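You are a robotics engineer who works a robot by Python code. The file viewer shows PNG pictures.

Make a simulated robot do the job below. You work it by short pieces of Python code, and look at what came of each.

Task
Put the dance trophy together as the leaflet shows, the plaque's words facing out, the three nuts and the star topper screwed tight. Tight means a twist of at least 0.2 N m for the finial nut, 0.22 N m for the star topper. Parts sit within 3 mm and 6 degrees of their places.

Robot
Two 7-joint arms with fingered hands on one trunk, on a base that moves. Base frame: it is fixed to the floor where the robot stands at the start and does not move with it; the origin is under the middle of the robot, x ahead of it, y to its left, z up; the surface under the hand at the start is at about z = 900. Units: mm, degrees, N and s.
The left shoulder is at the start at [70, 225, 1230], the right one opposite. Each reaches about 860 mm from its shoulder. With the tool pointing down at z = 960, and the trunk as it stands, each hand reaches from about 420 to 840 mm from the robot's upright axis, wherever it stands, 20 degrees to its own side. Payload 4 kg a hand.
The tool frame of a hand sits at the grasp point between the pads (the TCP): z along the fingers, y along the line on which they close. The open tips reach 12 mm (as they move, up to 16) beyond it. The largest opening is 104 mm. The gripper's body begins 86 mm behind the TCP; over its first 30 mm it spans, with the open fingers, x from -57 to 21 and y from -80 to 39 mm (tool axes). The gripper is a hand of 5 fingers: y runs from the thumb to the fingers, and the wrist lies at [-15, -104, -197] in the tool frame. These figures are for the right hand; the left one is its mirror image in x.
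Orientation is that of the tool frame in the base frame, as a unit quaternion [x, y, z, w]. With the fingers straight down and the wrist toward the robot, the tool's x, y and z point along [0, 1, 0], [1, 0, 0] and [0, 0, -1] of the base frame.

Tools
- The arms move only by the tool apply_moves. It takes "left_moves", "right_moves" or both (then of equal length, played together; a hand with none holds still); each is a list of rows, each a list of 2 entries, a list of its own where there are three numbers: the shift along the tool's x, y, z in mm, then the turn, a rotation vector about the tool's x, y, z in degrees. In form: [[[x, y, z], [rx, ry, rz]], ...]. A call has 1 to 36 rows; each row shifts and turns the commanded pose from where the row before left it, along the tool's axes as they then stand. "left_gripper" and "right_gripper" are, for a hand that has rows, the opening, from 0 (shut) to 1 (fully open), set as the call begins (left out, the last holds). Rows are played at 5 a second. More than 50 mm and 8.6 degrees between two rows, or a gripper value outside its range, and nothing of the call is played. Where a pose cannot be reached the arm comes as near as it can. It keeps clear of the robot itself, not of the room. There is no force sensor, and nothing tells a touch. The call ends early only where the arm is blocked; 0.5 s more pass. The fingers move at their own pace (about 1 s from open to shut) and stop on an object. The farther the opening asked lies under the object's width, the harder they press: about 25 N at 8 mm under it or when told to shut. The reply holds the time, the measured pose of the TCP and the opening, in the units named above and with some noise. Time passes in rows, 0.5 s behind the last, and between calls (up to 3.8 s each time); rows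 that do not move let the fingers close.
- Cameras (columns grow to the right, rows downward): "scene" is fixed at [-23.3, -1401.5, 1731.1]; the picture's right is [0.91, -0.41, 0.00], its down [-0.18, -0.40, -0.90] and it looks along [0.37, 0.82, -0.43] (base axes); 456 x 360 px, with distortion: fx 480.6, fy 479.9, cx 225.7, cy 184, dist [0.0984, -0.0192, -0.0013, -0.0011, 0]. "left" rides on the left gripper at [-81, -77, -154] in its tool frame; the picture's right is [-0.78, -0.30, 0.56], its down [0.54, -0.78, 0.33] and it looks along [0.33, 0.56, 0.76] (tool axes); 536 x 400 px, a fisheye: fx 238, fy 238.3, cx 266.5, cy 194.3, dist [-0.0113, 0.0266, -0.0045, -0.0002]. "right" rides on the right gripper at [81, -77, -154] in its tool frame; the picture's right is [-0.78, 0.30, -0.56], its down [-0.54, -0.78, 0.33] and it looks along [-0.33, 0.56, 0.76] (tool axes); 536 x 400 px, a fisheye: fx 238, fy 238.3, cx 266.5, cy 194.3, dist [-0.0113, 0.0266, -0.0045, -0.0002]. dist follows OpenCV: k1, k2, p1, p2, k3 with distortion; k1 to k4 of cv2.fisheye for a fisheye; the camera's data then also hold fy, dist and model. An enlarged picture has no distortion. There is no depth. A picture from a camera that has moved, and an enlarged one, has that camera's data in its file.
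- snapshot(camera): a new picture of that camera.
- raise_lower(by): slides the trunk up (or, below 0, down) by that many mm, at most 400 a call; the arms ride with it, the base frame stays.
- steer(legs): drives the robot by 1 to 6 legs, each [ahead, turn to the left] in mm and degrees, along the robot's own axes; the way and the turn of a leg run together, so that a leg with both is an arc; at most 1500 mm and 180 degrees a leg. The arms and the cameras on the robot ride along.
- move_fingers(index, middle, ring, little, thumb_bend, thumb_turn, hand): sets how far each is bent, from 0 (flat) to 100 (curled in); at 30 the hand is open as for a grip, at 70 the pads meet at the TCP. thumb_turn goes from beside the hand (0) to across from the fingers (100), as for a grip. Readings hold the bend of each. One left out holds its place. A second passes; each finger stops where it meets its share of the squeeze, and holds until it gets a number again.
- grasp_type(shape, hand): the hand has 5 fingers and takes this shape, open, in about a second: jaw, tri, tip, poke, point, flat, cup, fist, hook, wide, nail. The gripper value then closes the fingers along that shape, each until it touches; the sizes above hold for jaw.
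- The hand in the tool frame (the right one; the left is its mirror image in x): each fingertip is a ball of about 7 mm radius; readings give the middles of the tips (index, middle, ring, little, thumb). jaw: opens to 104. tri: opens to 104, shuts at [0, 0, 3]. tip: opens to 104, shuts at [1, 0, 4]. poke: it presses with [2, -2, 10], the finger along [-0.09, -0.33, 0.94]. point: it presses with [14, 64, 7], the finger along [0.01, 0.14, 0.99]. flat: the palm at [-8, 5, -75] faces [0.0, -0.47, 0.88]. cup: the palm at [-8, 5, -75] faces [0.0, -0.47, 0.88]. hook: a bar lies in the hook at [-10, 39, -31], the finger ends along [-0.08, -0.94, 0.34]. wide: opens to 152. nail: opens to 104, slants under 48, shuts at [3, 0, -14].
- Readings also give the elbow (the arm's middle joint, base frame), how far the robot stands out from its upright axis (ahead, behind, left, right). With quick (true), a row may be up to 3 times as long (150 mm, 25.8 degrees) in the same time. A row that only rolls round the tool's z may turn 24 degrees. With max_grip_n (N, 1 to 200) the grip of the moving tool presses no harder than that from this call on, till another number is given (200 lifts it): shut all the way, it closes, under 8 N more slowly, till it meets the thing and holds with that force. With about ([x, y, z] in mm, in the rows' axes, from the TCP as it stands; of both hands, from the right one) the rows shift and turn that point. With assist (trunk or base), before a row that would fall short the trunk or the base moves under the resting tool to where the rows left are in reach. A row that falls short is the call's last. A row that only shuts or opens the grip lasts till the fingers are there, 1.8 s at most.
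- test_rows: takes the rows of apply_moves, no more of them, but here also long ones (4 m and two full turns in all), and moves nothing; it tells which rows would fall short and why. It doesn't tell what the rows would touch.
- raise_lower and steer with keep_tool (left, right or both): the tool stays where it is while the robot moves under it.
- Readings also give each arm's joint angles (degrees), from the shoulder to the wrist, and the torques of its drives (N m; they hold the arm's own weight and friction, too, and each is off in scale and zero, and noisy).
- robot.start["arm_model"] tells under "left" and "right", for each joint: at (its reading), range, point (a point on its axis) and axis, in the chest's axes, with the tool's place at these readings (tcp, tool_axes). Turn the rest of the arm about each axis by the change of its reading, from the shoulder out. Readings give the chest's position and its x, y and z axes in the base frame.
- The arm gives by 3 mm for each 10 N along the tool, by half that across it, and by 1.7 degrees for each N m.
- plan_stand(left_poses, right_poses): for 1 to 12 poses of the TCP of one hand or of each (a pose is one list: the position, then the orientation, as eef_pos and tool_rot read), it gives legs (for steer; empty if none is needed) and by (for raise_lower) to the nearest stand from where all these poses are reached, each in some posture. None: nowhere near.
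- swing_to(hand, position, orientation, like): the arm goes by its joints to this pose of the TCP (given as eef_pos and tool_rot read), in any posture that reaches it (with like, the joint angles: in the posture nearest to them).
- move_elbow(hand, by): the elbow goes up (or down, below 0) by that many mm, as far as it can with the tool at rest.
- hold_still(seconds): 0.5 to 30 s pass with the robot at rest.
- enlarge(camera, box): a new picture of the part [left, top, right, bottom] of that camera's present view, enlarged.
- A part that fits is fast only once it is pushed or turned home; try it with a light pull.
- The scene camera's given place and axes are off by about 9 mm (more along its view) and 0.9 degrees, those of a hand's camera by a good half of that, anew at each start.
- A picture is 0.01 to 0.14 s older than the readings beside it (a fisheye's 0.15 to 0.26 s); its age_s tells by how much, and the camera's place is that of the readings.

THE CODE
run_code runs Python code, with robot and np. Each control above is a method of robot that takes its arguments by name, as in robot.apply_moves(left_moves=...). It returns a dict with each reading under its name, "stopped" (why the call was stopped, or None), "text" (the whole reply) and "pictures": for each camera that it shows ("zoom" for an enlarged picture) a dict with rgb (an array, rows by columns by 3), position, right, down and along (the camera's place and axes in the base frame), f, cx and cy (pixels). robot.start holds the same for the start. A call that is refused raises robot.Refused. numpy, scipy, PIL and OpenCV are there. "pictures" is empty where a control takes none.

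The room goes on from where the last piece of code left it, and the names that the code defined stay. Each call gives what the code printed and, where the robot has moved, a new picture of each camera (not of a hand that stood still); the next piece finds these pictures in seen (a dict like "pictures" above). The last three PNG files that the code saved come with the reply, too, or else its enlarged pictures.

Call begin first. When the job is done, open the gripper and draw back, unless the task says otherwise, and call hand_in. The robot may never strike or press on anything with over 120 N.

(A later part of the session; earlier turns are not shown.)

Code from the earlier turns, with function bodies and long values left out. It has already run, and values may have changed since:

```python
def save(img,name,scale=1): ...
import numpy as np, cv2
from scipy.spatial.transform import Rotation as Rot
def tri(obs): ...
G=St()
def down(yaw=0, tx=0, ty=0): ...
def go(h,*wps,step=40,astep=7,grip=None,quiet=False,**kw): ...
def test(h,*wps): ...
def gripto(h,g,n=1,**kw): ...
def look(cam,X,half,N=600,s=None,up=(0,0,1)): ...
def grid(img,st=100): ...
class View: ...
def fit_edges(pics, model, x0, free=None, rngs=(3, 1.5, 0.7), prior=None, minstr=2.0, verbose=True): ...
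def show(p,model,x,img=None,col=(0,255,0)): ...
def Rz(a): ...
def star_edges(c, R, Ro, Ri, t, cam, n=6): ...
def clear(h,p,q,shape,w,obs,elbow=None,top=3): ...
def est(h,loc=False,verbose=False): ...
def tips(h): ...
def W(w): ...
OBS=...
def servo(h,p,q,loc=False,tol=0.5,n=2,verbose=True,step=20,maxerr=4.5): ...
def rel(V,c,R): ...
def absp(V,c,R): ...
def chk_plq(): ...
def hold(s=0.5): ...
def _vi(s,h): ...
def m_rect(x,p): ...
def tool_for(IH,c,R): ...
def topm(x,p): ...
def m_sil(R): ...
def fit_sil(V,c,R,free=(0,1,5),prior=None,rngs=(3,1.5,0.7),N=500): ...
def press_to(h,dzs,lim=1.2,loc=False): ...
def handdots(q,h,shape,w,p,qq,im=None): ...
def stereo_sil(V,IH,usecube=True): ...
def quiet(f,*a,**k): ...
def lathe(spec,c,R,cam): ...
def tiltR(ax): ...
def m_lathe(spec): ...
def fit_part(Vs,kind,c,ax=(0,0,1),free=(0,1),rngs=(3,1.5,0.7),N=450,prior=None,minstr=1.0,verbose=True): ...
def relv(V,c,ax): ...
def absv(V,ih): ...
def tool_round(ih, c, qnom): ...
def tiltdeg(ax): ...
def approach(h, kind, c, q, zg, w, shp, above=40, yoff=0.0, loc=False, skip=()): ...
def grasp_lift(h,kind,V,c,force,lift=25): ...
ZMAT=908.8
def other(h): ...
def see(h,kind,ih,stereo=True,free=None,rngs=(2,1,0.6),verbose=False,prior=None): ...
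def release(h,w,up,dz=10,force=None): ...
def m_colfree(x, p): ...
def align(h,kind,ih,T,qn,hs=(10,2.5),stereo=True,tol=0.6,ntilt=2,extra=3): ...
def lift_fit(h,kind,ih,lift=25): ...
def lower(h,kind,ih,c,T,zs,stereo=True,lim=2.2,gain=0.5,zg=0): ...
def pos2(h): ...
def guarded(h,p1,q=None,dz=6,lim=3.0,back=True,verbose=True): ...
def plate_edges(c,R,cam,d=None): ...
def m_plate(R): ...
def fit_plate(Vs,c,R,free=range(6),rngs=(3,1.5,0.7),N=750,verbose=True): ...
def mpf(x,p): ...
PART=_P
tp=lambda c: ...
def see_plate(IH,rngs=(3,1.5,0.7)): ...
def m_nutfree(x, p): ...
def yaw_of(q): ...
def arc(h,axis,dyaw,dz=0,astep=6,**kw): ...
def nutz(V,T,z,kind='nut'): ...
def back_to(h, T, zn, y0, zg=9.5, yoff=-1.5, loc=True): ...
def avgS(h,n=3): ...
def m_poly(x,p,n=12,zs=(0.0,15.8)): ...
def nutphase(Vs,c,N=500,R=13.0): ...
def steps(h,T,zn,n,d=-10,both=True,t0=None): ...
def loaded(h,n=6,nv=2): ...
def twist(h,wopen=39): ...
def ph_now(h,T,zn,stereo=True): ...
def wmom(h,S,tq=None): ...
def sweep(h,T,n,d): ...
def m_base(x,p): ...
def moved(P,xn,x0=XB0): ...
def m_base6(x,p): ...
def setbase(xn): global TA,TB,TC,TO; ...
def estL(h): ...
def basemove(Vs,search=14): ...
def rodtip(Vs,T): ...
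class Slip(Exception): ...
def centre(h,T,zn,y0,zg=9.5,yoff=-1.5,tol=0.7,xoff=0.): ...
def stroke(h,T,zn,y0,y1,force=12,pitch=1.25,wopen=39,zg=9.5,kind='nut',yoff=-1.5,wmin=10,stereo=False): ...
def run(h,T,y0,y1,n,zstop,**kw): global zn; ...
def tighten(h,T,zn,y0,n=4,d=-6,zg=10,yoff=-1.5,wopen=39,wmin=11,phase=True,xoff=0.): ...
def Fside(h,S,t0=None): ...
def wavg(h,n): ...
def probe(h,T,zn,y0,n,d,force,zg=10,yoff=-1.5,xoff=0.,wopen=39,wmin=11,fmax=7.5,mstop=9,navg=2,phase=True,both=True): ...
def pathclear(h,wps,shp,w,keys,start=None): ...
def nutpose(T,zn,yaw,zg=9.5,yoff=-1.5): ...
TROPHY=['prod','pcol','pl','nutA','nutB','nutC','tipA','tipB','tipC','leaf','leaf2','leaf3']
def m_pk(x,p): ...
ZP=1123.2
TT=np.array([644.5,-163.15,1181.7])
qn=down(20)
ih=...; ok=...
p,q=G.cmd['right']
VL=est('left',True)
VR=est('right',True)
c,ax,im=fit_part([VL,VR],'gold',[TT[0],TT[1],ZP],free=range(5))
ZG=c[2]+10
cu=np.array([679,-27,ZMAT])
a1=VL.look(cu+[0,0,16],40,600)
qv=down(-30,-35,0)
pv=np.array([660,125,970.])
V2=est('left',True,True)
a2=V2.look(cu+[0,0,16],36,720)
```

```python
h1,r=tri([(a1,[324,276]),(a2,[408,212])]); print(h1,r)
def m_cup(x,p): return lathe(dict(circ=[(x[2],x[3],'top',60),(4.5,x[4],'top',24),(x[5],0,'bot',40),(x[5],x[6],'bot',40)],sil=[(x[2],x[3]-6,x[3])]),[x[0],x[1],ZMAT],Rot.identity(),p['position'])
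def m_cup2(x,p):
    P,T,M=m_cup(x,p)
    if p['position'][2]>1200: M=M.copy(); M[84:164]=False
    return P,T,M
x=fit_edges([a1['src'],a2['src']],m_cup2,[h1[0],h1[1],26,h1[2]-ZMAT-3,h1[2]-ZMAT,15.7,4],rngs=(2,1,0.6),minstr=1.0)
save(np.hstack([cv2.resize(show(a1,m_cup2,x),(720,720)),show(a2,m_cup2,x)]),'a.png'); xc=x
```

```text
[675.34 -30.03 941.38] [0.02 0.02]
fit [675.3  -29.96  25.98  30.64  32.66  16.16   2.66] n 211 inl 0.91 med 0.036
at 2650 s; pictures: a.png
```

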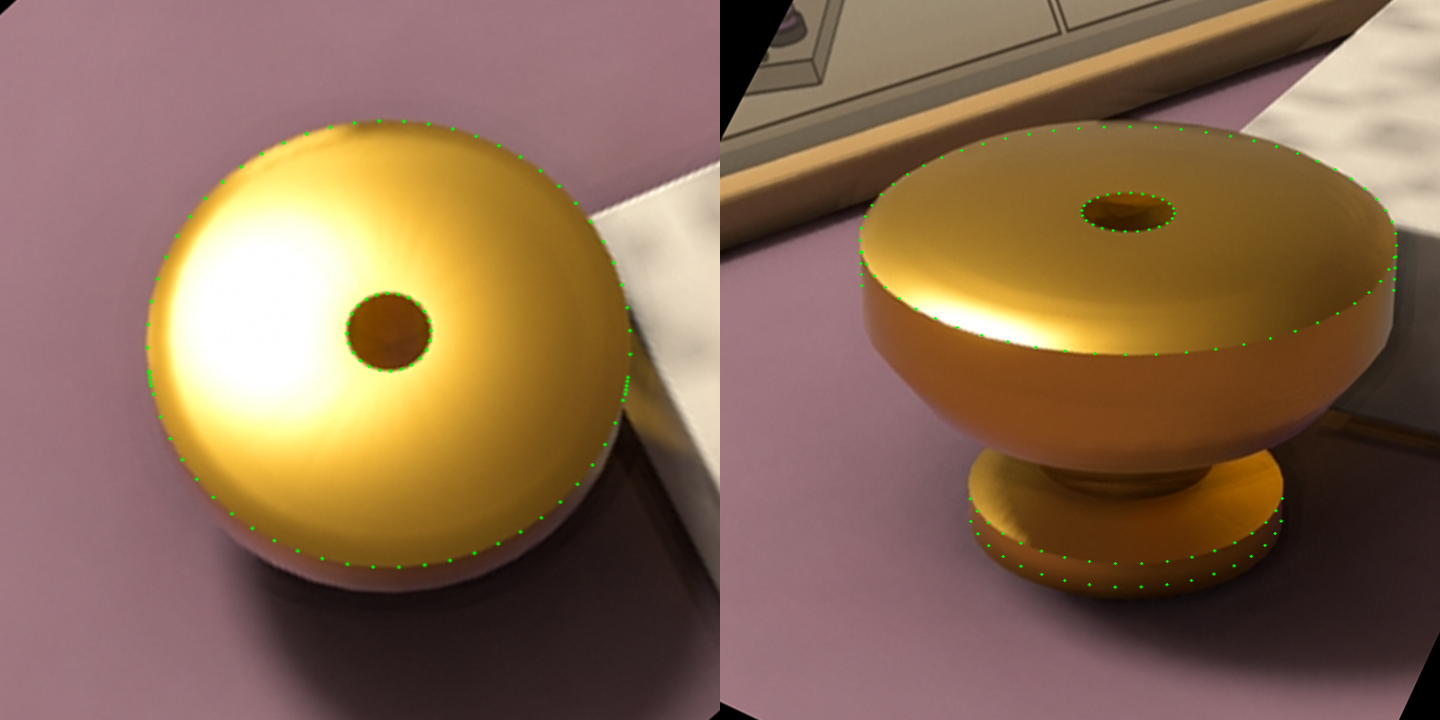

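```python
PART['cup']=dict(h=34,circ=[(26,31.95,'top',60),(4.5,33.95,'top',24),(16.1,4,'bot',30),(16.1,0,'bot',30)],sil=[(26,24,32)],r=26,rg=22)
PART['cupT']=dict(h=34,circ=[(26,31.95,'top',60),(4.5,33.95,'top',24)],sil=[(26,24,32)],r=26,rg=22)
cu=np.array([675.3,-29.96,907.5])
keys=['marble','plq','colA','colB','pl','nutA','nutB','tipA','tipB','stack','stack2','stack3','prod','rimF','leaf','leaf2']
for shp,ty in [('tri',0),('tri',-8),('tip',-20)]:
    for ya in range(-70,61,10):
        q=down(ya,0,ty); p=cu+[0,0,28]-q.apply([0,-1,3.5])
        print(shp,ty,ya,clear('left',p,q,shp,64,{k:OBS[k] for k in keys},top=3))
```

```text
tri 0 -70 [(-6.0, 'marble', 2), (-3.9, 'pl', 0), (2.7, 'colA', 0)]
tri 0 -60 [(-6.0, 'marble', 2), (3.4, 'pl', 0), (8.5, 'colA', 0)]
tri 0 -50 [(-6.0, 'marble', 2), (12.2, 'pl', 0), (16.8, 'colA', 0)]
tri 0 -40 [(-2.7, 'marble', 2), (21.8, 'pl', 0), (26.4, 'colA', 0)]
tri 0 -30 [(3.8, 'marble', 2), (29.5, 'pl', 0), (35.1, 'colA', 0)]
tri 0 -20 [(9.9, 'marble', 2), (26.7, 'pl', 20), (35.5, 'rimF', 4)]
tri 0 -10 [(15.3, 'marble', 2), (19.3, 'pl', 20), (28.4, 'tipB', 20)]
tri 0 0 [(14.9, 'tipB', 20), (16.6, 'nutB', 20), (18.5, 'pl', 20)]
tri 0 10 [(7.7, 'stack3', 20), (10.1, 'stack', 20), (10.2, 'tipB', 20)]
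tri 0 20 [(-8.8, 'stack3', 20), (-5.8, 'stack2', 20), (-2.8, 'stack', 20)]
tri 0 30 [(-16.9, 'stack3', 20), (-13.9, 'stack2', 20), (-6.3, 'stack', 20)]
tri 0 40 [(-11.0, 'stack3', 20), (-8.0, 'stack2', 20), (-5.3, 'tipA', 20)]
tri 0 50 [(-8.1, 'pl', 19), (-7.3, 'tipA', 20), (-4.6, 'stack3', 20)]
tri 0 60 [(-11.1, 'pl', 19), (-4.9, 'marble', 14), (-2.9, 'stack3', 19)]
tri -8 -70 [(-7.1, 'marble', 5), (0.5, 'pl', 0), (6.1, 'colA', 0)]
tri -8 -60 [(-4.8, 'marble', 2), (8.6, 'pl', 0), (13.4, 'colA', 0)]
tri -8 -50 [(-4.8, 'marble', 2), (16.6, 'pl', 1), (21.5, 'colA', 1)]
tri -8 -40 [(-2.2, 'marble', 2), (25.1, 'pl', 1), (29.8, 'colA', 1)]
tri -8 -30 [(4.1, 'marble', 2), (33.8, 'pl', 2), (35.9, 'rimF', 4)]
tri -8 -20 [(10.1, 'marble', 2), (34.3, 'rimF', 4), (36.6, 'leaf', 3)]
tri -8 -10 [(15.4, 'marble', 2), (33.6, 'pl', 20), (33.8, 'rimF', 4)]
tri -8 0 [(20.2, 'marble', 2), (28.8, 'pl', 20), (34.5, 'rimF', 4)]
tri -8 10 [(24.9, 'marble', 2), (28.3, 'pl', 20), (28.7, 'stack3', 20)]
tri -8 20 [(13.9, 'stack3', 20), (16.9, 'stack2', 20), (19.8, 'marble', 14)]
tri -8 30 [(2.6, 'stack3', 20), (5.6, 'stack2', 20), (12.0, 'stack', 20)]
tri -8 40 [(-1.6, 'stack3', 20), (1.1, 'tipA', 20), (1.4, 'stack2', 20)]
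tri -8 50 [(-6.1, 'tipA', 20), (-0.5, 'pl', 19), (0.5, 'marble', 14)]
tri -8 60 [(-9.0, 'pl', 19), (-6.2, 'tipA', 20), (-4.8, 'marble', 14)]
tip -20 -70 [(-5.8, 'marble', 2), (9.3, 'pl', 1), (15.0, 'colA', 1)]
tip -20 -60 [(-5.8, 'marble', 2), (17.0, 'pl', 1), (18.8, 'leaf', 9)]
tip -20 -50 [(-2.1, 'marble', 2), (21.7, 'leaf', 9), (25.5, 'pl', 1)]
tip -20 -40 [(4.3, 'marble', 2), (26.8, 'leaf', 9), (34.3, 'pl', 1)]
tip -20 -30 [(10.1, 'marble', 2), (35.0, 'leaf', 9), (39.8, 'rimF', 1)]
tip -20 -20 [(15.3, 'marble', 2), (37.1, 'rimF', 1), (38.1, 'leaf', 0)]
tip -20 -10 [(20.0, 'marble', 2), (35.7, 'rimF', 1), (37.1, 'leaf', 0)]
tip -20 0 [(24.8, 'marble', 2), (35.4, 'rimF', 1), (37.9, 'leaf', 0)]
tip -20 10 [(26.5, 'marble', 14), (36.2, 'rimF', 1), (37.6, 'pl', 14)]
tip -20 20 [(19.9, 'marble', 14), (31.0, 'plq', 14), (31.1, 'pl', 14)]
tip -20 30 [(13.2, 'marble', 14), (24.4, 'plq', 14), (24.9, 'pl', 14)]
tip -20 40 [(6.7, 'marble', 14), (18.0, 'pl', 13), (18.2, 'plq', 14)]
tip -20 50 [(0.6, 'marble', 14), (11.5, 'plq', 13), (11.8, 'pl', 13)]
tip -20 60 [(-4.8, 'marble', 14), (3.2, 'pl', 19), (5.5, 'plq', 13)]
at 2650 s; pictures: none, as the robot has not moved
```

```python
q=down(-17); G.cmd['left']=(V2.p,V2.q)
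wps=[([650,110,1060],down(-22)),(cu+[0,20,130],q),(cu+[0,0,70],q)]
print(pathclear('left',wps,'tri',64,keys+['cup','mat']))
go('left',*wps,grip=W(64),step=22)
V,c=approach('left','cupT',cu,q,27.5,64,'tri',above=34,yoff=-1.0,loc=True); print(c)
```

```text
[(36.8, 'mat', 14), (60.4, 'pl', 2), (27.2, 'cup', 5)]
left t 2653.5 p [674.8 -30.7 978.3] err [-0.5  -0.74  0.8 ] aerr [ 0.04 -0.25 -0.25] w 62.0 J [93.1, 27.4, -115.4, 97.5, 48.4, -54.6, 83.8]
fit [675.1 -30.1 907.5   0.    0. ] n 90 inl 0.93 med 0.033
  lag,F [(0.1, 1.4), (-0.8, 0.5), (-0.0, 1.1)]
fit [675.16 -30.13 907.5    0.     0.  ] n 91 inl 0.97 med 0.039
  lag,F [(-0.4, 0.1), (-0.2, 0.6), (-1.2, -0.1), (-1.1, 0.3)]
fit [675.18 -30.18 907.5    0.     0.  ] n 89 inl 0.93 med 0.047
grasp point in tool [ 0.51 -0.97  3.54]
left w 62.0 tips [[-9.1, 39.1, 4.4], [7.0, 39.6, 4.2], [24.7, -6.9, -56.2], [36.0, -7.5, -61.3], [0.0, -40.8, 3.0]] bend [45.0, 46.0, 95.0, 96.0, 47.0, 100.0]
[675.18 -30.18 907.5 ]
at 2662 s; pictures: scene, left, a.png
```

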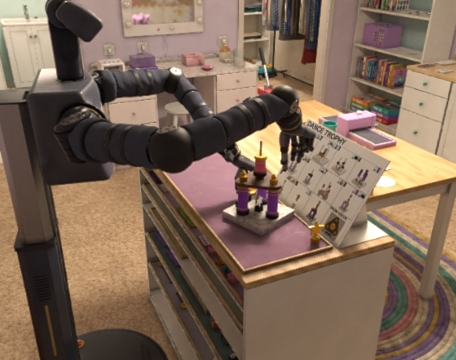

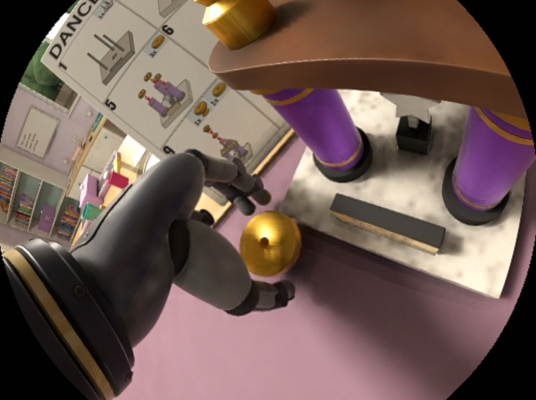

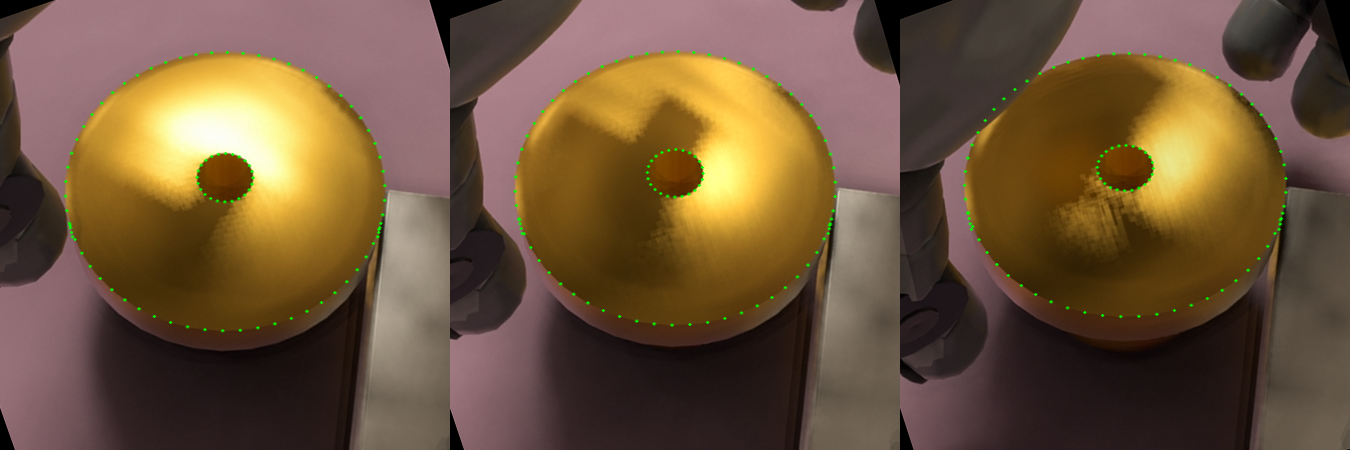

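```python
ih=relv(V,c,[0,0,1.]); gripto('left',0,6,max_grip_n=10); tips('left'); assert G.S['left_gripper_width']>36
p,q=G.cmd['left']; go('left',(p+[-1,3,6],q),(p+[-3,10,30],q),step=6,quiet=True); V=View('left'); tips('left')
c,ax,im=fit_part([V],'cupT',*absv(V,ih),free=[0,1,3,4]); ih=relv(V,c,ax); print(ih[0],tiltdeg(ax)); save(im,'b.png')
assert np.abs(tiltdeg(ax)).max()<12
qn=down(-30); wps=[(p+[-10,50,150],q),([640,-20,1240],qn),(TT+[0,0,60],qn)]
print(pathclear('left',wps,'tri',46,keys)); go('left',*wps,step=22); tips('left')
V,c,ax,im,Vs=see('left','cup',ih,rngs=(3,2,1,0.6),verbose=True); ih=relv(V,c,ax); print(c-TT,tiltdeg(ax),ih); save(im,'a.png',1.3)
```

```text
left w 43.6 tips [[-8.6, 28.9, 3.1], [9.2, 30.2, 4.0], [25.3, -5.5, -63.7], [36.3, -6.4, -69.1], [0.2, -29.6, 2.8]] bend [53.0, 53.0, 100.0, 100.0, 54.0, 100.0]
left w 43.8 tips [[-9.8, 28.2, 3.3], [9.2, 30.2, 4.0], [25.1, -5.6, -65.7], [36.7, -5.9, -71.0], [0.2, -29.6, 2.8]] bend [53.0, 53.0, 100.0, 100.0, 53.0, 100.0]
fit [673.87 -18.29 937.76  -0.24   0.35] n 87 inl 0.83 med 0.047
[ 1.82  0.31 31.05] [0.35 0.24]
[(35.7, 'marble', 2), (89.9, 'pl', 2), (51.3, 'prod', 2)]
left t 2671.5 p [ 644.9 -164.8 1242.6] err [ 0.4  -1.65  0.9 ] aerr [ 0.1   0.06 -0.16] w 44.0 J [116.4, 11.3, -100.4, 83.3, 86.2, -65.8, 56.1]
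left w 44.0 tips [[-9.8, 28.2, 3.3], [9.2, 30.2, 4.0], [25.1, -5.6, -65.7], [36.7, -5.9, -71.0], [0.2, -29.6, 2.8]] bend [53.0, 53.0, 100.0, 100.0, 53.0, 100.0]
fit [ 645.51 -162.44 1211.96    0.19    0.34] n 206 inl 0.8 med 0.097
[ 1.01  0.71 30.26] [ 0.34 -0.19] (array([ 1.8 ,  0.06, 30.32]), array([ 0.  ,  0.01, -1.  ]))
at 2672 s; pictures: scene, left, b.png, a.png
```

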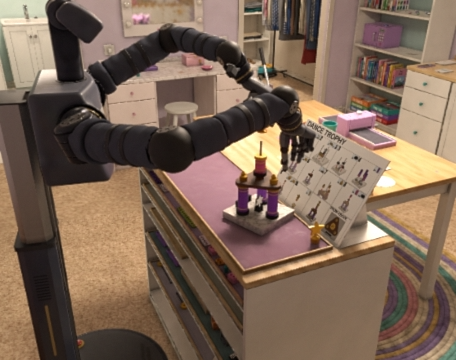

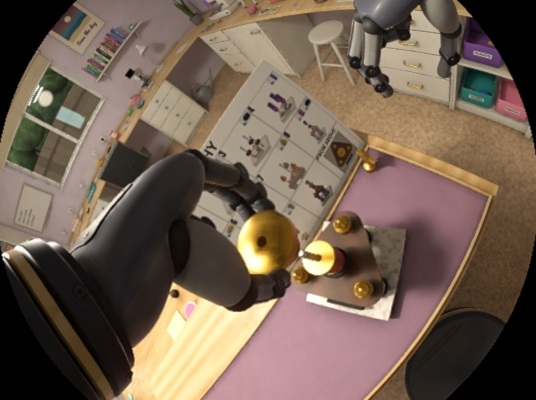

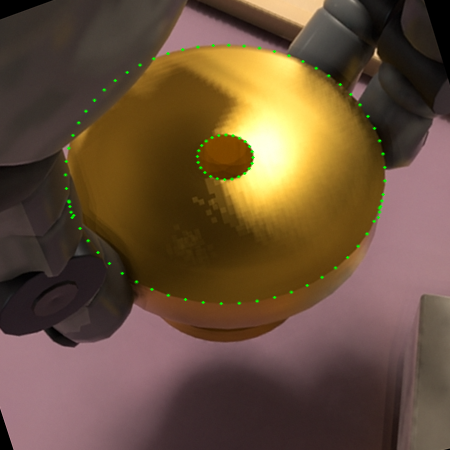

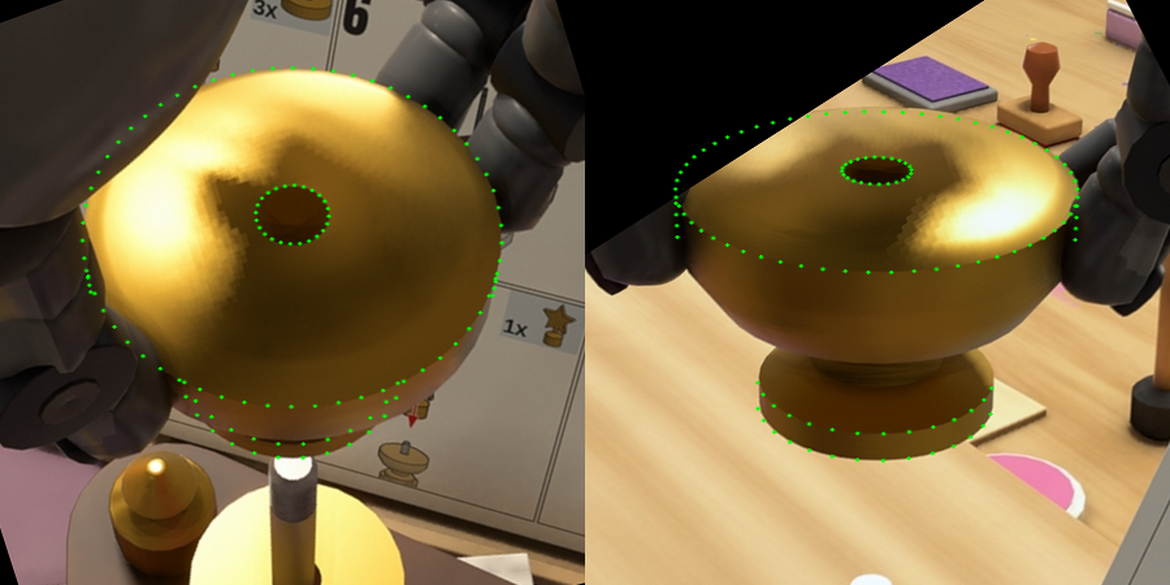

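```python
ih,c,ax=align('left','cup',ih,TT,qn,hs=(10,2.5,1.5))
assert np.linalg.norm((c-TT)[:2])<0.8
ih,c,ax,ok=lower('left','cup',ih,c,TT,[-1.5,-4,-8,-14],gain=0.4)
if ok: ih,c,ax,ok=lower('left','cup',ih,c,TT,[-23,-32,-40,-45,-47.9],gain=0.25)
print(ok,c[2],ZG)
```

```text
at [ 1.1   0.72 30.22] [ 0.31 -0.18] ih [ 1.84  0.13 30.33]
  at [ 0.67 -0.4   9.57] [-0.01  0.38] ih [ 2.01  0.27 30.73]
  at [0.31 1.23 1.54] [-0.13 -0.13] ih [ 2.06  0.21 30.87]
  at [0.19 0.17 1.78] [-0.12 -0.21] ih [ 2.05  0.15 30.75]
  z -1.5 part [-0.64  0.17 -1.75] tilt [-0.12 -0.06] lag -0.2 grip xy [-0.58  0.28] slip [-0.13  0.01 -0.14]
  z -4 part [-0.08 -0.37 -4.14] tilt [-0.21 -0.11] lag -0.1 grip xy [-0.09 -0.32] slip [-0.03  0.04 -0.01]
  z -8 part [-0.46 -0.32 -7.26] tilt [-0.22 -0.08] lag 0.7 grip xy [-0.55 -0.31] slip [0.03 0.08 0.13]
  z -14 part [ -0.1    0.13 -14.01] tilt [-0.64 -0.2 ] lag -0.0 grip xy [-0.54 -0.3 ] slip [0.59 0.17 0.35]
  z -23 part [ -0.01   0.25 -22.86] tilt [1.42 0.9 ] lag 0.1 grip xy [0.4  0.38] slip [-0.33 -0.3   0.11]
  z -32 part [  0.09   0.5  -32.76] tilt [1.21 0.51] lag -0.8 grip xy [0.49 0.39] slip [-0.11 -0.41  0.28]
  z -40 part [ -0.06  -0.34 -40.45] tilt [0.99 1.16] lag -0.4 grip xy [ 0.5  -0.12] slip [-0.46 -0.38  0.4 ]
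  z -45 part [ -0.1   -0.19 -45.36] tilt [1.29 0.97] lag -0.4 grip xy [ 0.32 -0.39] slip [-0.03 -0.48  0.38]
  z -47.9 part [ -0.39   0.68 -48.15] tilt [1.47 0.44] lag -0.3 grip xy [-0.3  -0.21] slip [ 0.73 -0.52  0.71]
True 1133.5468037192556 1133.032896889644
at 2687 s; pictures: scene, left, a.png
```

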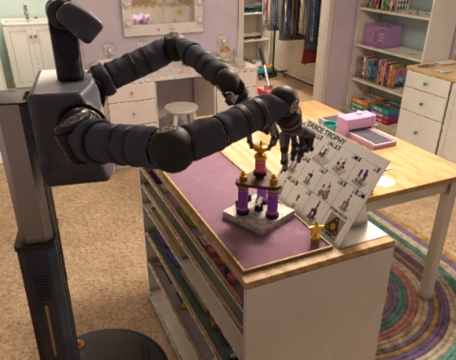

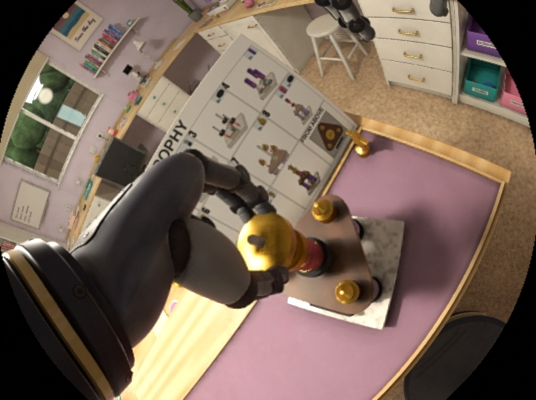

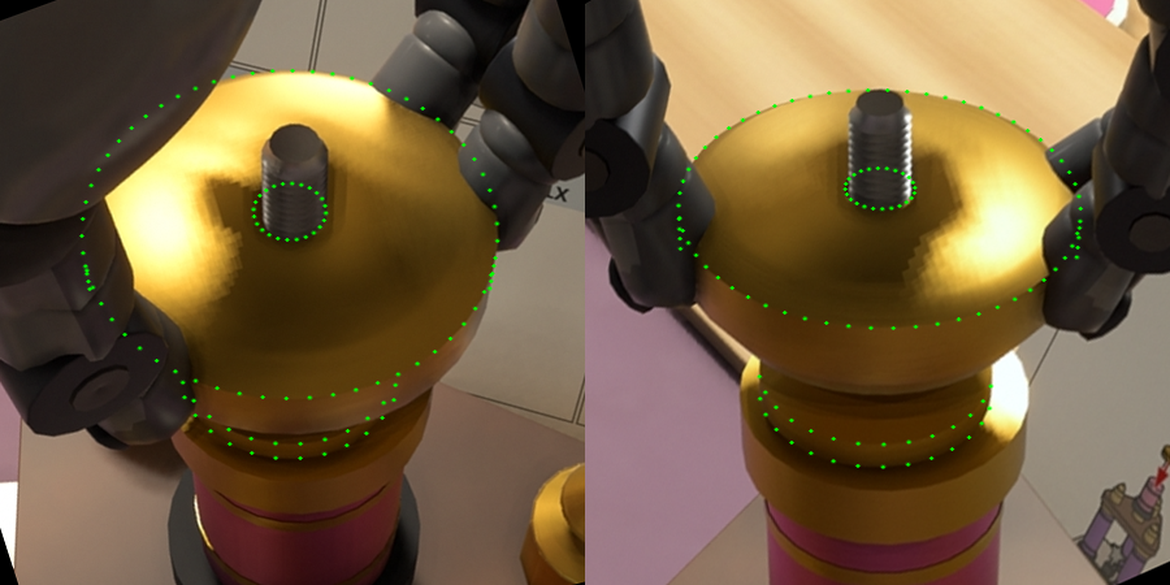

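```python
tips('left'); release('left',68,45)
go('left',([600,30,1210],down(-20)),step=28)
VL=est('left',True); VR=est('right',True)
c,ax,im=fit_part([VL,VR],'cup',[TT[0],TT[1],ZG],free=range(5)); print(c,tiltdeg(ax),basemove([VL,VR])); save(im,'a.png',1.3)
t,im=rodtip([VL,VR],TT); print(t)
ZU=c[2]+34; OBS['cupS']=(TT[0],TT[1],26,ZU); TROPHY.append('cupS')
tp0=np.array([732,-362,ZMAT+38]); s1=VR.look(tp0,50,600)
G.cmd['right']=(VR.p,VR.q)
pv=np.array([690,-520,1010.]); qv=down(50,-15,0)
print(test('right',([640,-480,1120],down(45)),(pv,qv)).split('\n')[0],pv+qv.apply([81,-77,-154]))
```

```text
left w 37.1 tips [[-8.3, 23.1, 4.2], [9.3, 28.1, 4.2], [25.1, -5.6, -65.7], [36.7, -4.6, -70.7], [0.7, -26.7, 3.5]] bend [57.0, 55.0, 100.0, 100.0, 56.0, 100.0]
left w 68.7 tips [[-8.8, 40.9, 3.9], [9.1, 41.5, 3.7], [25.5, -7.1, -55.4], [35.8, -8.0, -62.1], [0.1, -42.8, 3.2]] bend [44.0, 44.0, 95.0, 96.0, 43.0, 99.0]
  lag,F [(0.0, 0.7), (1.8, -0.2), (0.9, 1.7)]
  lag,F [(0.2, -2.0), (0.2, -1.4)]
left t 2693.9 p [ 597.7   29.5 1210.9] err [-2.3 -0.5  0.9] aerr [-0.01  0.41 -0.11] w 68.7 J [122.8, 43.9, -106.9, 118.9, 79.6, -68.6, 68.5]
fit [ 644.52 -162.53 1133.12   -0.12    0.1 ] n 232 inl 0.86 med 0.058
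[ 644.52 -162.53 1133.12] [0.1  0.12] (array([ 645.43, -162.84,   22.48]), 59, 0.11913349806553697)
fit [ 644.33 -163.3  1173.62    0.      0.  ] n 63 inl 0.97 med 0.085
[ 644.33 -163.3  1181.62]
right hand would fall short: row 2 (row 2: the arm is stretched; short by 20.0 mm and 2.0 degrees; no clear posture reaches the last pose from here; it does with the base 100.0 mm ahead and 0.0 to the left; it does with the tool turned by [-19.0, -22.0, -8.0] degrees about the base axes; with assist the robot looks for a place from which the rows are in reach) [ 554.52 -555.44 1138.82]
at 2694 s; pictures: scene, left, a.png
```

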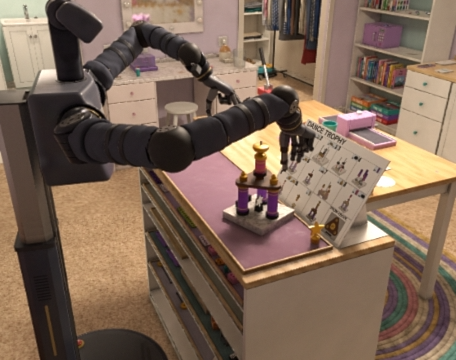

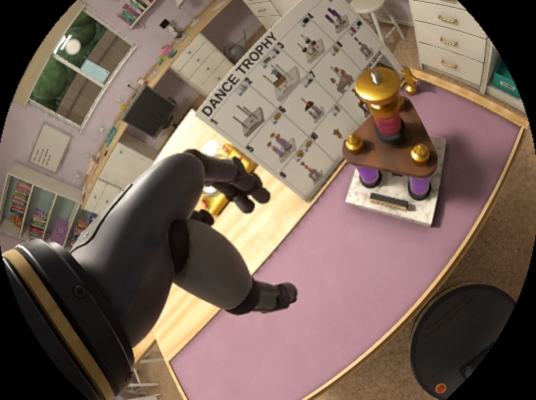

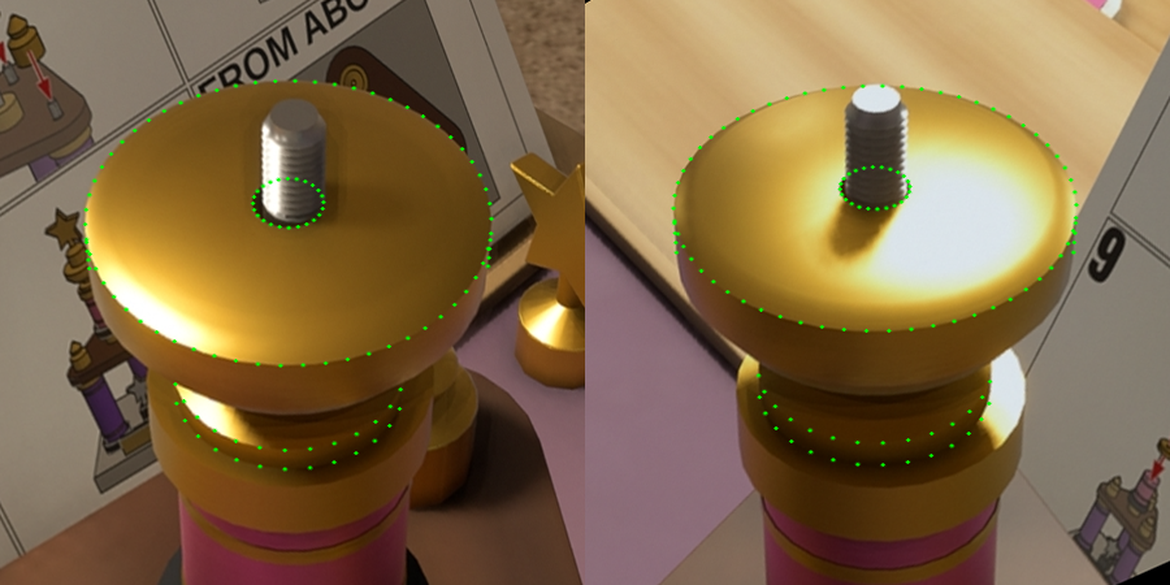

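```python
TT=np.array([644.35,-163.3,1181.6]); OBS['prod']=(TT[0],TT[1],4,1181.6)
pv=np.array([660,-470,1030.]); qv=down(52)
print(test('right',([630,-440,1120],down(45)),(pv,qv)).split('\n')[0])
go('right',([630,-440,1120],down(45)),(pv,qv),step=25)
V2=est('right',True,True); s2=V2.look(tp0,50,700); s3=look('scene',tp0,55,700)
save(np.hstack([grid(s2['rgb']),grid(cv2.resize(s1['rgb'],(700,700))),s3['rgb']]),'a.png')
```

```text
every row is in reach
right t 2696.8 p [ 659.7 -470.6 1030.7] err [-0.3 -0.6  0.7] aerr [-0.03  0.25  0.08] w 53.7 J [84.6, 46.2, -93.9, 47.9, 127.4, -65.9, -70.5]
loc right [54, 120, 107] corr [ 1.43 -0.8  -0.22 -0.02  0.06  0.07] res 0.053
at 2697 s; pictures: scene, right
```

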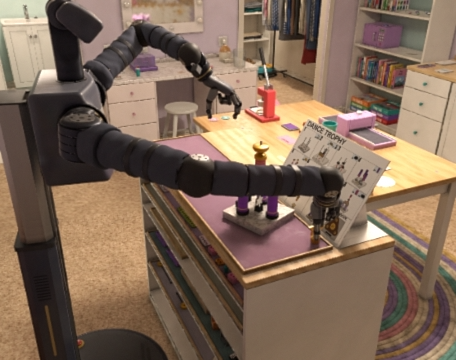

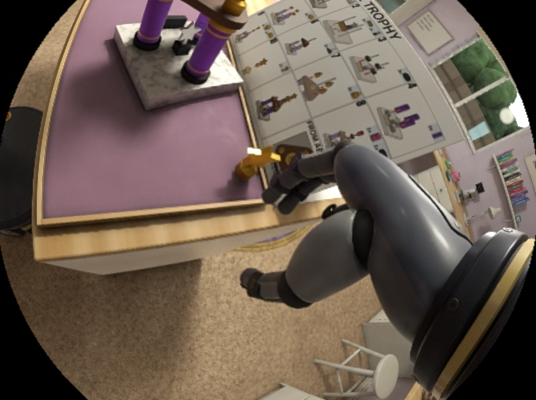

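```python
save(np.hstack([grid(s2['rgb']),grid(cv2.resize(s1['rgb'],(700,700)))]),'a.png')
s4=VL.look(tp0,50,700); save(grid(s4['rgb']),'b.png')
```

```text
at 2697 s; pictures: a.png, b.png
```

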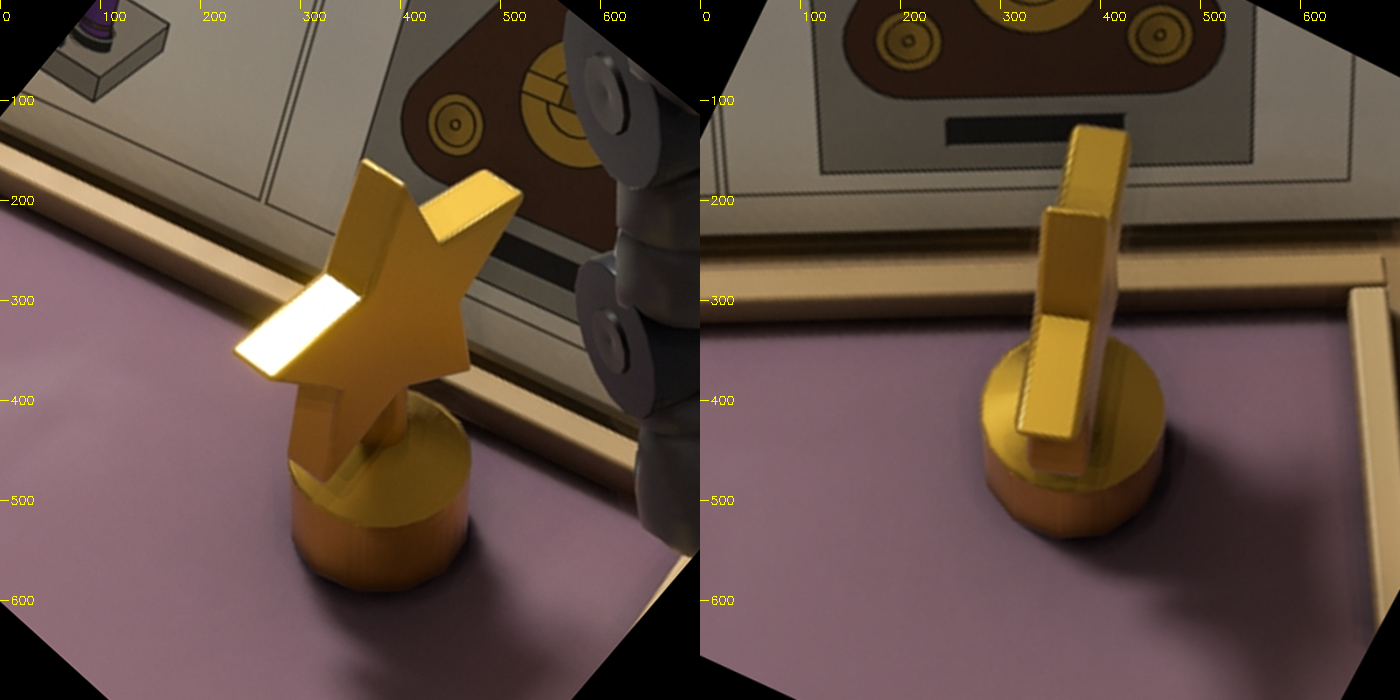

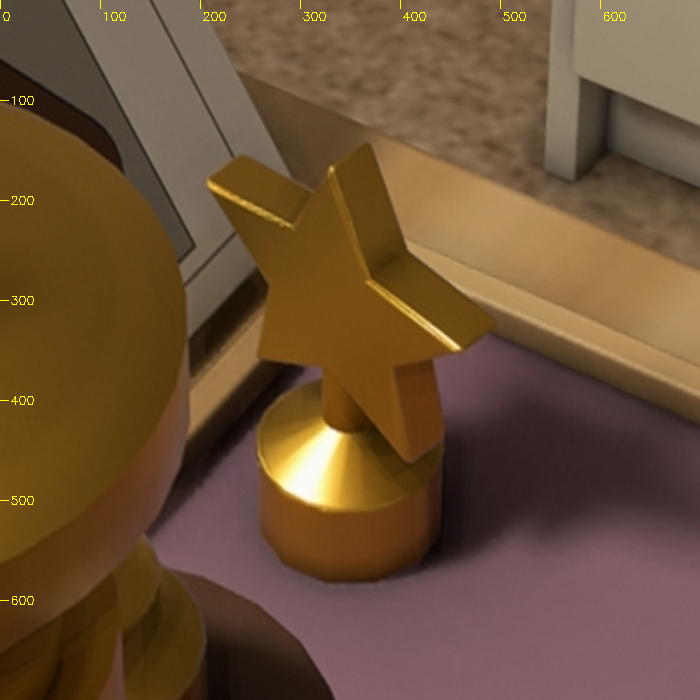

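```python
k=600/700
top1,r1=tri([(s2,[364,159]),(s4,[332,168]),(s1,[346*k,208*k])]); top2,r2=tri([(s2,[404,182]),(s4,[369,143]),(s1,[407*k,213*k])])
n1_,r3=tri([(s2,[234,349]),(s4,[460,350])]); f1_,r4=tri([(s2,[484,170]),(s4,[207,183])])
print(top1,r1,top2,r2,n1_,r3,f1_,r4)
ct=(top1+top2)/2; d=f1_-n1_; ya=np.degrees(np.arctan2(d[1],d[0])); Ro=np.linalg.norm(d)/2/np.sin(np.radians(72)); print(ct,ya,Ro,np.linalg.norm(top1-top2))
TS=dict(zc=ct[2]-Ro-907.8,Ro=Ro,Ri=Ro*0.45,t=8.,r=14.,hb=16.)
def top_edges(c,R,cam,d):
    a=star_edges(c+R.apply([0,0,d['zc']]),R,d['Ro'],d['Ri'],d['t'],cam,7)
    b=lathe(dict(circ=[(d['r']-0.2,0,'bot',48),(d['r']-0.1,d['hb'],'bot',48)],sil=[(d['r']-0.1,1,d['hb']-1)]),c,R,cam)
    return tuple(np.concatenate([u,v]) for u,v in zip(a,b))
KEY=['zc','Ro','Ri','t','r','hb']
def m_topfull(x,p): return top_edges(np.array(x[:3]),Rz(x[3]),p['position'],dict(zip(KEY,x[4:])))
x=fit_edges([s['src'] for s in (s1,s2,s4)],m_topfull,[ct[0],ct[1],907.8,ya]+[TS[k_] for k_ in KEY],rngs=(2,1,0.6),minstr=1.0)
TS=dict(zip(KEY,x[4:])); xt=x[:4].copy(); print(TS)
save(np.hstack([show(s2,m_topfull,x),show(s4,m_topfull,x)]),'a.png')
```

```text
[ 735.06 -361.85  980.75] [0.35 0.27 0.26] [ 733.86 -369.33  980.94] [0.49 0.63 0.43] [ 711.01 -357.47  962.47] [0.29 0.29] [ 759.67 -366.34  962.23] [0.45 0.45]
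[ 734.46 -365.59  980.84] -10.324934826815026 26.00293197855627 7.575079489117771
fit [ 734.45 -365.49  907.38   -9.98   47.05   26.89   13.02    7.43   13.86   15.88] n 392 inl 0.7 med 0.142
{'zc': np.float64(47.05251135697871), 'Ro': np.float64(26.892321991746076), 'Ri': np.float64(13.017346130150036), 't': np.float64(7.428734711045578), 'r': np.float64(13.86370018492334), 'hb': np.float64(15.882411466843426)}
at 2697 s; pictures: a.png
```

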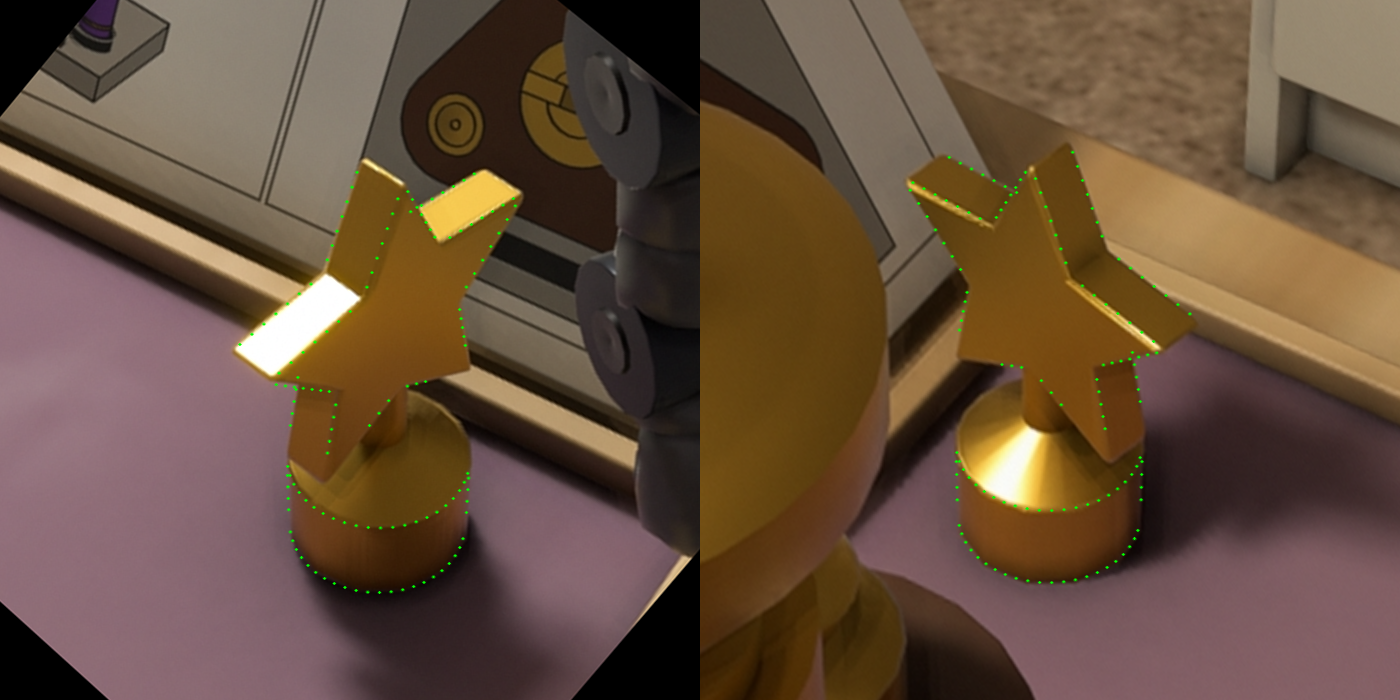

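```python
ct0=xt[:3].copy(); OBS['top']=(ct0[0],ct0[1],xt[3],52,8,982); OBS['topfoot']=(ct0[0],ct0[1],14,930)
for ty in (0,-8,-12,-16,-20):
    q=down(80,0,ty); p=ct0+[0,0,49]-q.apply([0,0,3.5])
    print(ty,clear('right',p,q,'tri',30,{k:OBS[k] for k in ['top','topfoot','leaf','leaf2','leaf3','rimF','rimR','pl']},top=3))
    print('   ',test('right',([680,-420,1080],down(65,0,ty)),(p+[0,0,70],q),(p,q)).split('\n')[0][:150])
for ya in (120,100,90,-60,-80,-90,-100):
    q=down(ya); p=np.array([TT[0],TT[1],1167+49+3.5])
    print(ya,test('right',([600,-350,1230],down(50)),(p+[0,0,50],down(50)),(p,down(ya/2+20)),(p,q)).split('\n')[0][:150])
print(G.chest_xy,G.chest_axes)
```

```text
0 [(5.4, 'leaf', 9), (7.4, 'top', 7), (19.7, 'topfoot', 14)]
    right hand would fall short: row 2, 3 (row 2: the arm is stretched; short by 40.0 mm and 7.0 degrees; no clear posture reaches the last pose from here
-8 [(10.0, 'top', 14), (11.6, 'leaf', 9), (19.5, 'topfoot', 2)]
    right hand would fall short: row 3 (row 3: joint 4 at its end (1 is at the shoulder); short by 59.0 mm and 0.0 degrees; the last pose is in reach with
-12 [(10.0, 'top', 14), (15.0, 'leaf', 9), (18.9, 'topfoot', 2)]
    every row is in reach
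-16 [(10.0, 'top', 14), (18.3, 'topfoot', 2), (18.6, 'leaf', 9)]
    every row is in reach
-20 [(10.0, 'top', 14), (17.8, 'topfoot', 2), (22.2, 'leaf', 9)]
    every row is in reach
120 every row is in reach
100 every row is in reach
90 every row is in reach
-60 every row is in reach
-80 every row is in reach
-90 every row is in reach
-100 every row is in reach
[79.2, -0.4] [[ 0.98 -0.18 -0.  ]
 [ 0.18  0.98  0.  ]
 [ 0.   -0.    1.  ]]
at 2697 s; pictures: scene
```

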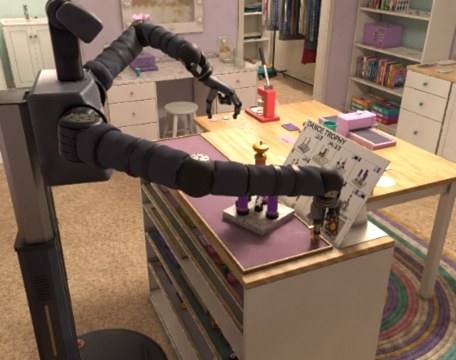

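```python
src='''
def m_top(R): return lambda x,p: top_edges(np.array(x[:3]),Rot.from_rotvec(x[3:6],degrees=True)*R,p['position'],TS)
def fit_top(Vs,c,R,free=range(6),rngs=(2,1,0.6),N=560,verbose=False,prior=None):
    c=np.asarray(c,float); qs=[V.look(c+R.apply([0,0,37]),48,N) for V in Vs]; m=m_top(R)
    x=fit_edges([q['src'] for q in qs],m,[*c,0,0,0],free=free,rngs=rngs,minstr=1.0,verbose=verbose,prior=prior)
    return x[:3],Rot.from_rotvec(x[3:],degrees=True)*R,np.hstack([show(q,m,x) for q in qs])
def syaw(R):
    v=R.apply([1,0,0]); return float(np.degrees(np.arctan2(v[1],v[0])))
'''
open('/workdir/top.py','w').write(src); exec(src)
Rt=Rz(xt[3]); q=down(xt[3]+90,0,-20); tp=lambda c: c+[0,0,49]-q.apply([0,0,3.5])
G.cmd['right']=(V2.p,V2.q)
go('right',([680,-420,1080],down(65,0,-15)),(tp(ct0)+[0,0,70],q),grip=W(32),step=22); print(G.S['right_joint angles'])
guarded('right',tp(ct0)+[0,0,42],dz=14)
V=servo('right',tp(ct0)+[0,0,40],q,loc=True,n=1,maxerr=6); c,R,im=fit_top([V],ct0,Rt,free=[0,1,5],verbose=True); ims=[im]; print(c-ct0,syaw(R))
assert np.linalg.norm(c-ct0)<2
guarded('right',tp(ct0)+[0,0,2],dz=7)
V=servo('right',tp(ct0),q,loc=True,n=2,tol=0.6); c,R,im=fit_top([V],ct0,Rt,free=[0,1,5],verbose=True); ims.append(im); print(c-ct0,syaw(R),V.q.inv().apply(c+[0,0,49]-V.p)); tips('right')
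save(np.hstack(ims),'a.png')
```

```text
right t 2699.6 p [ 733.7 -362.9 1027.9] err [ 0.43  2.38 -1.77] aerr [ 0.35 -0.15  0.02] w 31.8 J [83.1, 35.1, -90.1, 48.0, 125.9, -60.8, -96.2]
[83.1, 35.1, -90.1, 48.0, 125.9, -60.8, -96.2]
  lag,F [(1.9, -0.3), (3.5, 1.9)]
  servo 0 [-0.36 -1.36 -2.79] [-0.18  0.16  0.01]
  servo 1 [ 0.4  -0.17  0.19] [-0.18  0.17 -0.01]
fit [ 734.65 -365.45  907.38    0.      0.     -1.35] n 133 inl 0.79 med 0.13
[0.19 0.04 0.  ] -11.331344570415995
  lag,F [(-0.8, 1.4), (-0.7, -1.2), (-0.8, 0.8), (-1.3, -2.2), (-1.0, -1.9), (-1.6, 1.4)]
  servo 0 [-0.93  0.25 -1.74] [-0.2   0.17  0.01]
  servo 1 [0.11 0.54 0.09] [ 0.26 -0.06  0.01]
fit [ 734.62 -365.34  907.38    0.      0.     -0.16] n 130 inl 0.75 med 0.12
[0.17 0.15 0.  ] -10.141395595590952 [-0.18  0.74  3.47]
right w 31.8 tips [[7.8, 23.1, 4.0], [-8.1, 22.9, 4.2], [-24.2, -6.8, -55.0], [-36.5, -9.2, -61.4], [0.4, -23.6, 2.8]] bend [58.0, 58.0, 95.0, 96.0, 57.0, 100.0]
at 2708 s; pictures: scene, right, a.png
```

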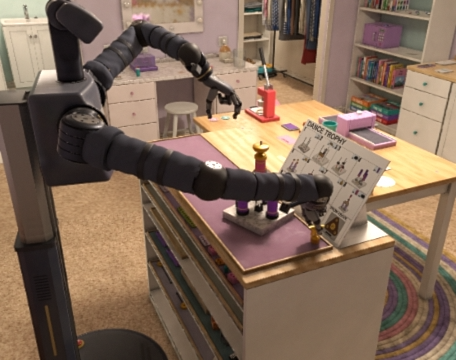

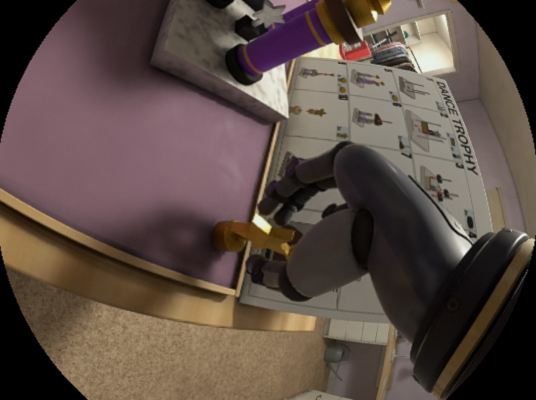

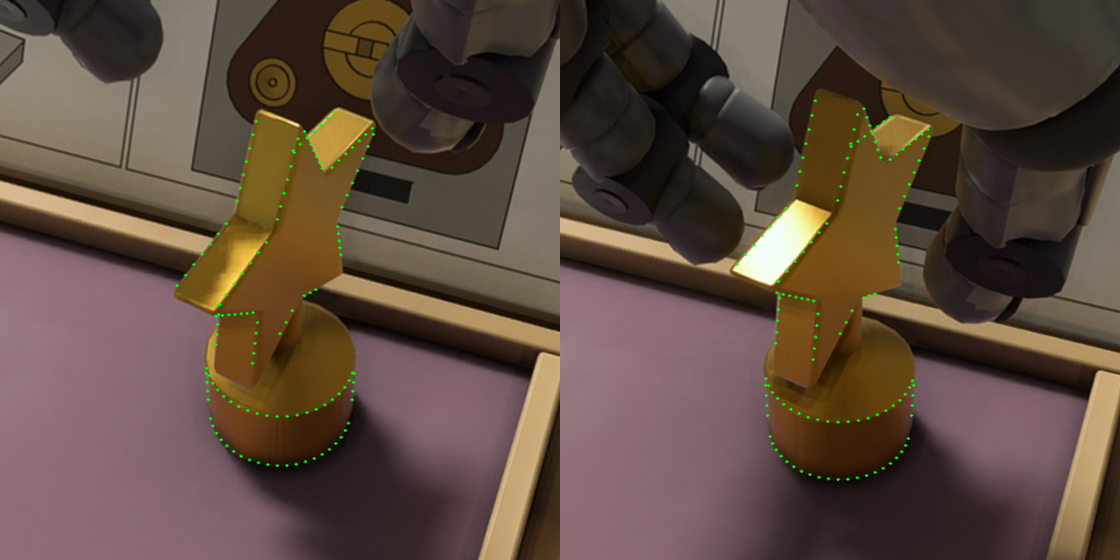

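```python
iht=rel(V,c,R); gripto('right',0,10,max_grip_n=7); tips('right')
V=est('right',True); c1,R1,im1=fit_top([V],c,R,free=[0,1,3,4,5],verbose=True); print(c1-c,R1.as_euler('xyz',degrees=True))
p,q=G.cmd['right']; go('right',(p+[-2,0,25],q),step=7,quiet=True); tips('right')
V=est('right',True); c,R,im=fit_top([V],*absp(V,*iht),free=[0,1,3,4,5],rngs=(3,2,1,0.6),verbose=True); print(c,R.as_euler('xyz',degrees=True)); iht=rel(V,c,R); print(iht[0])
save(np.hstack([im1,im]),'a.png')
```

```text
right w 5.6 tips [[9.2, 8.1, 4.2], [-8.8, 6.7, 3.7], [-24.8, -4.6, -65.1], [-35.8, -5.3, -70.3], [0.4, -13.3, 3.7]] bend [69.0, 70.0, 100.0, 100.0, 65.0, 100.0]
fit [ 733.39 -365.75  907.38    1.07    1.9     4.5 ] n 101 inl 0.56 med 0.204
[-1.23 -0.41  0.  ] [ 0.8   2.03 -5.63]
right w 5.6 tips [[9.2, 8.1, 4.2], [-8.8, 6.7, 3.7], [-24.8, -4.6, -65.1], [-35.8, -5.3, -70.3], [0.4, -13.3, 3.7]] bend [69.0, 70.0, 100.0, 100.0, 65.0, 100.0]
fit [ 732.81 -369.74  932.41   -1.33    0.12   -2.22] n 128 inl 0.69 med 0.141
[ 732.81 -369.74  932.41] [ -1.36  -0.14 -12.35]
[15.79 -2.77 49.82]
at 2713 s; pictures: scene, right, a.png
```

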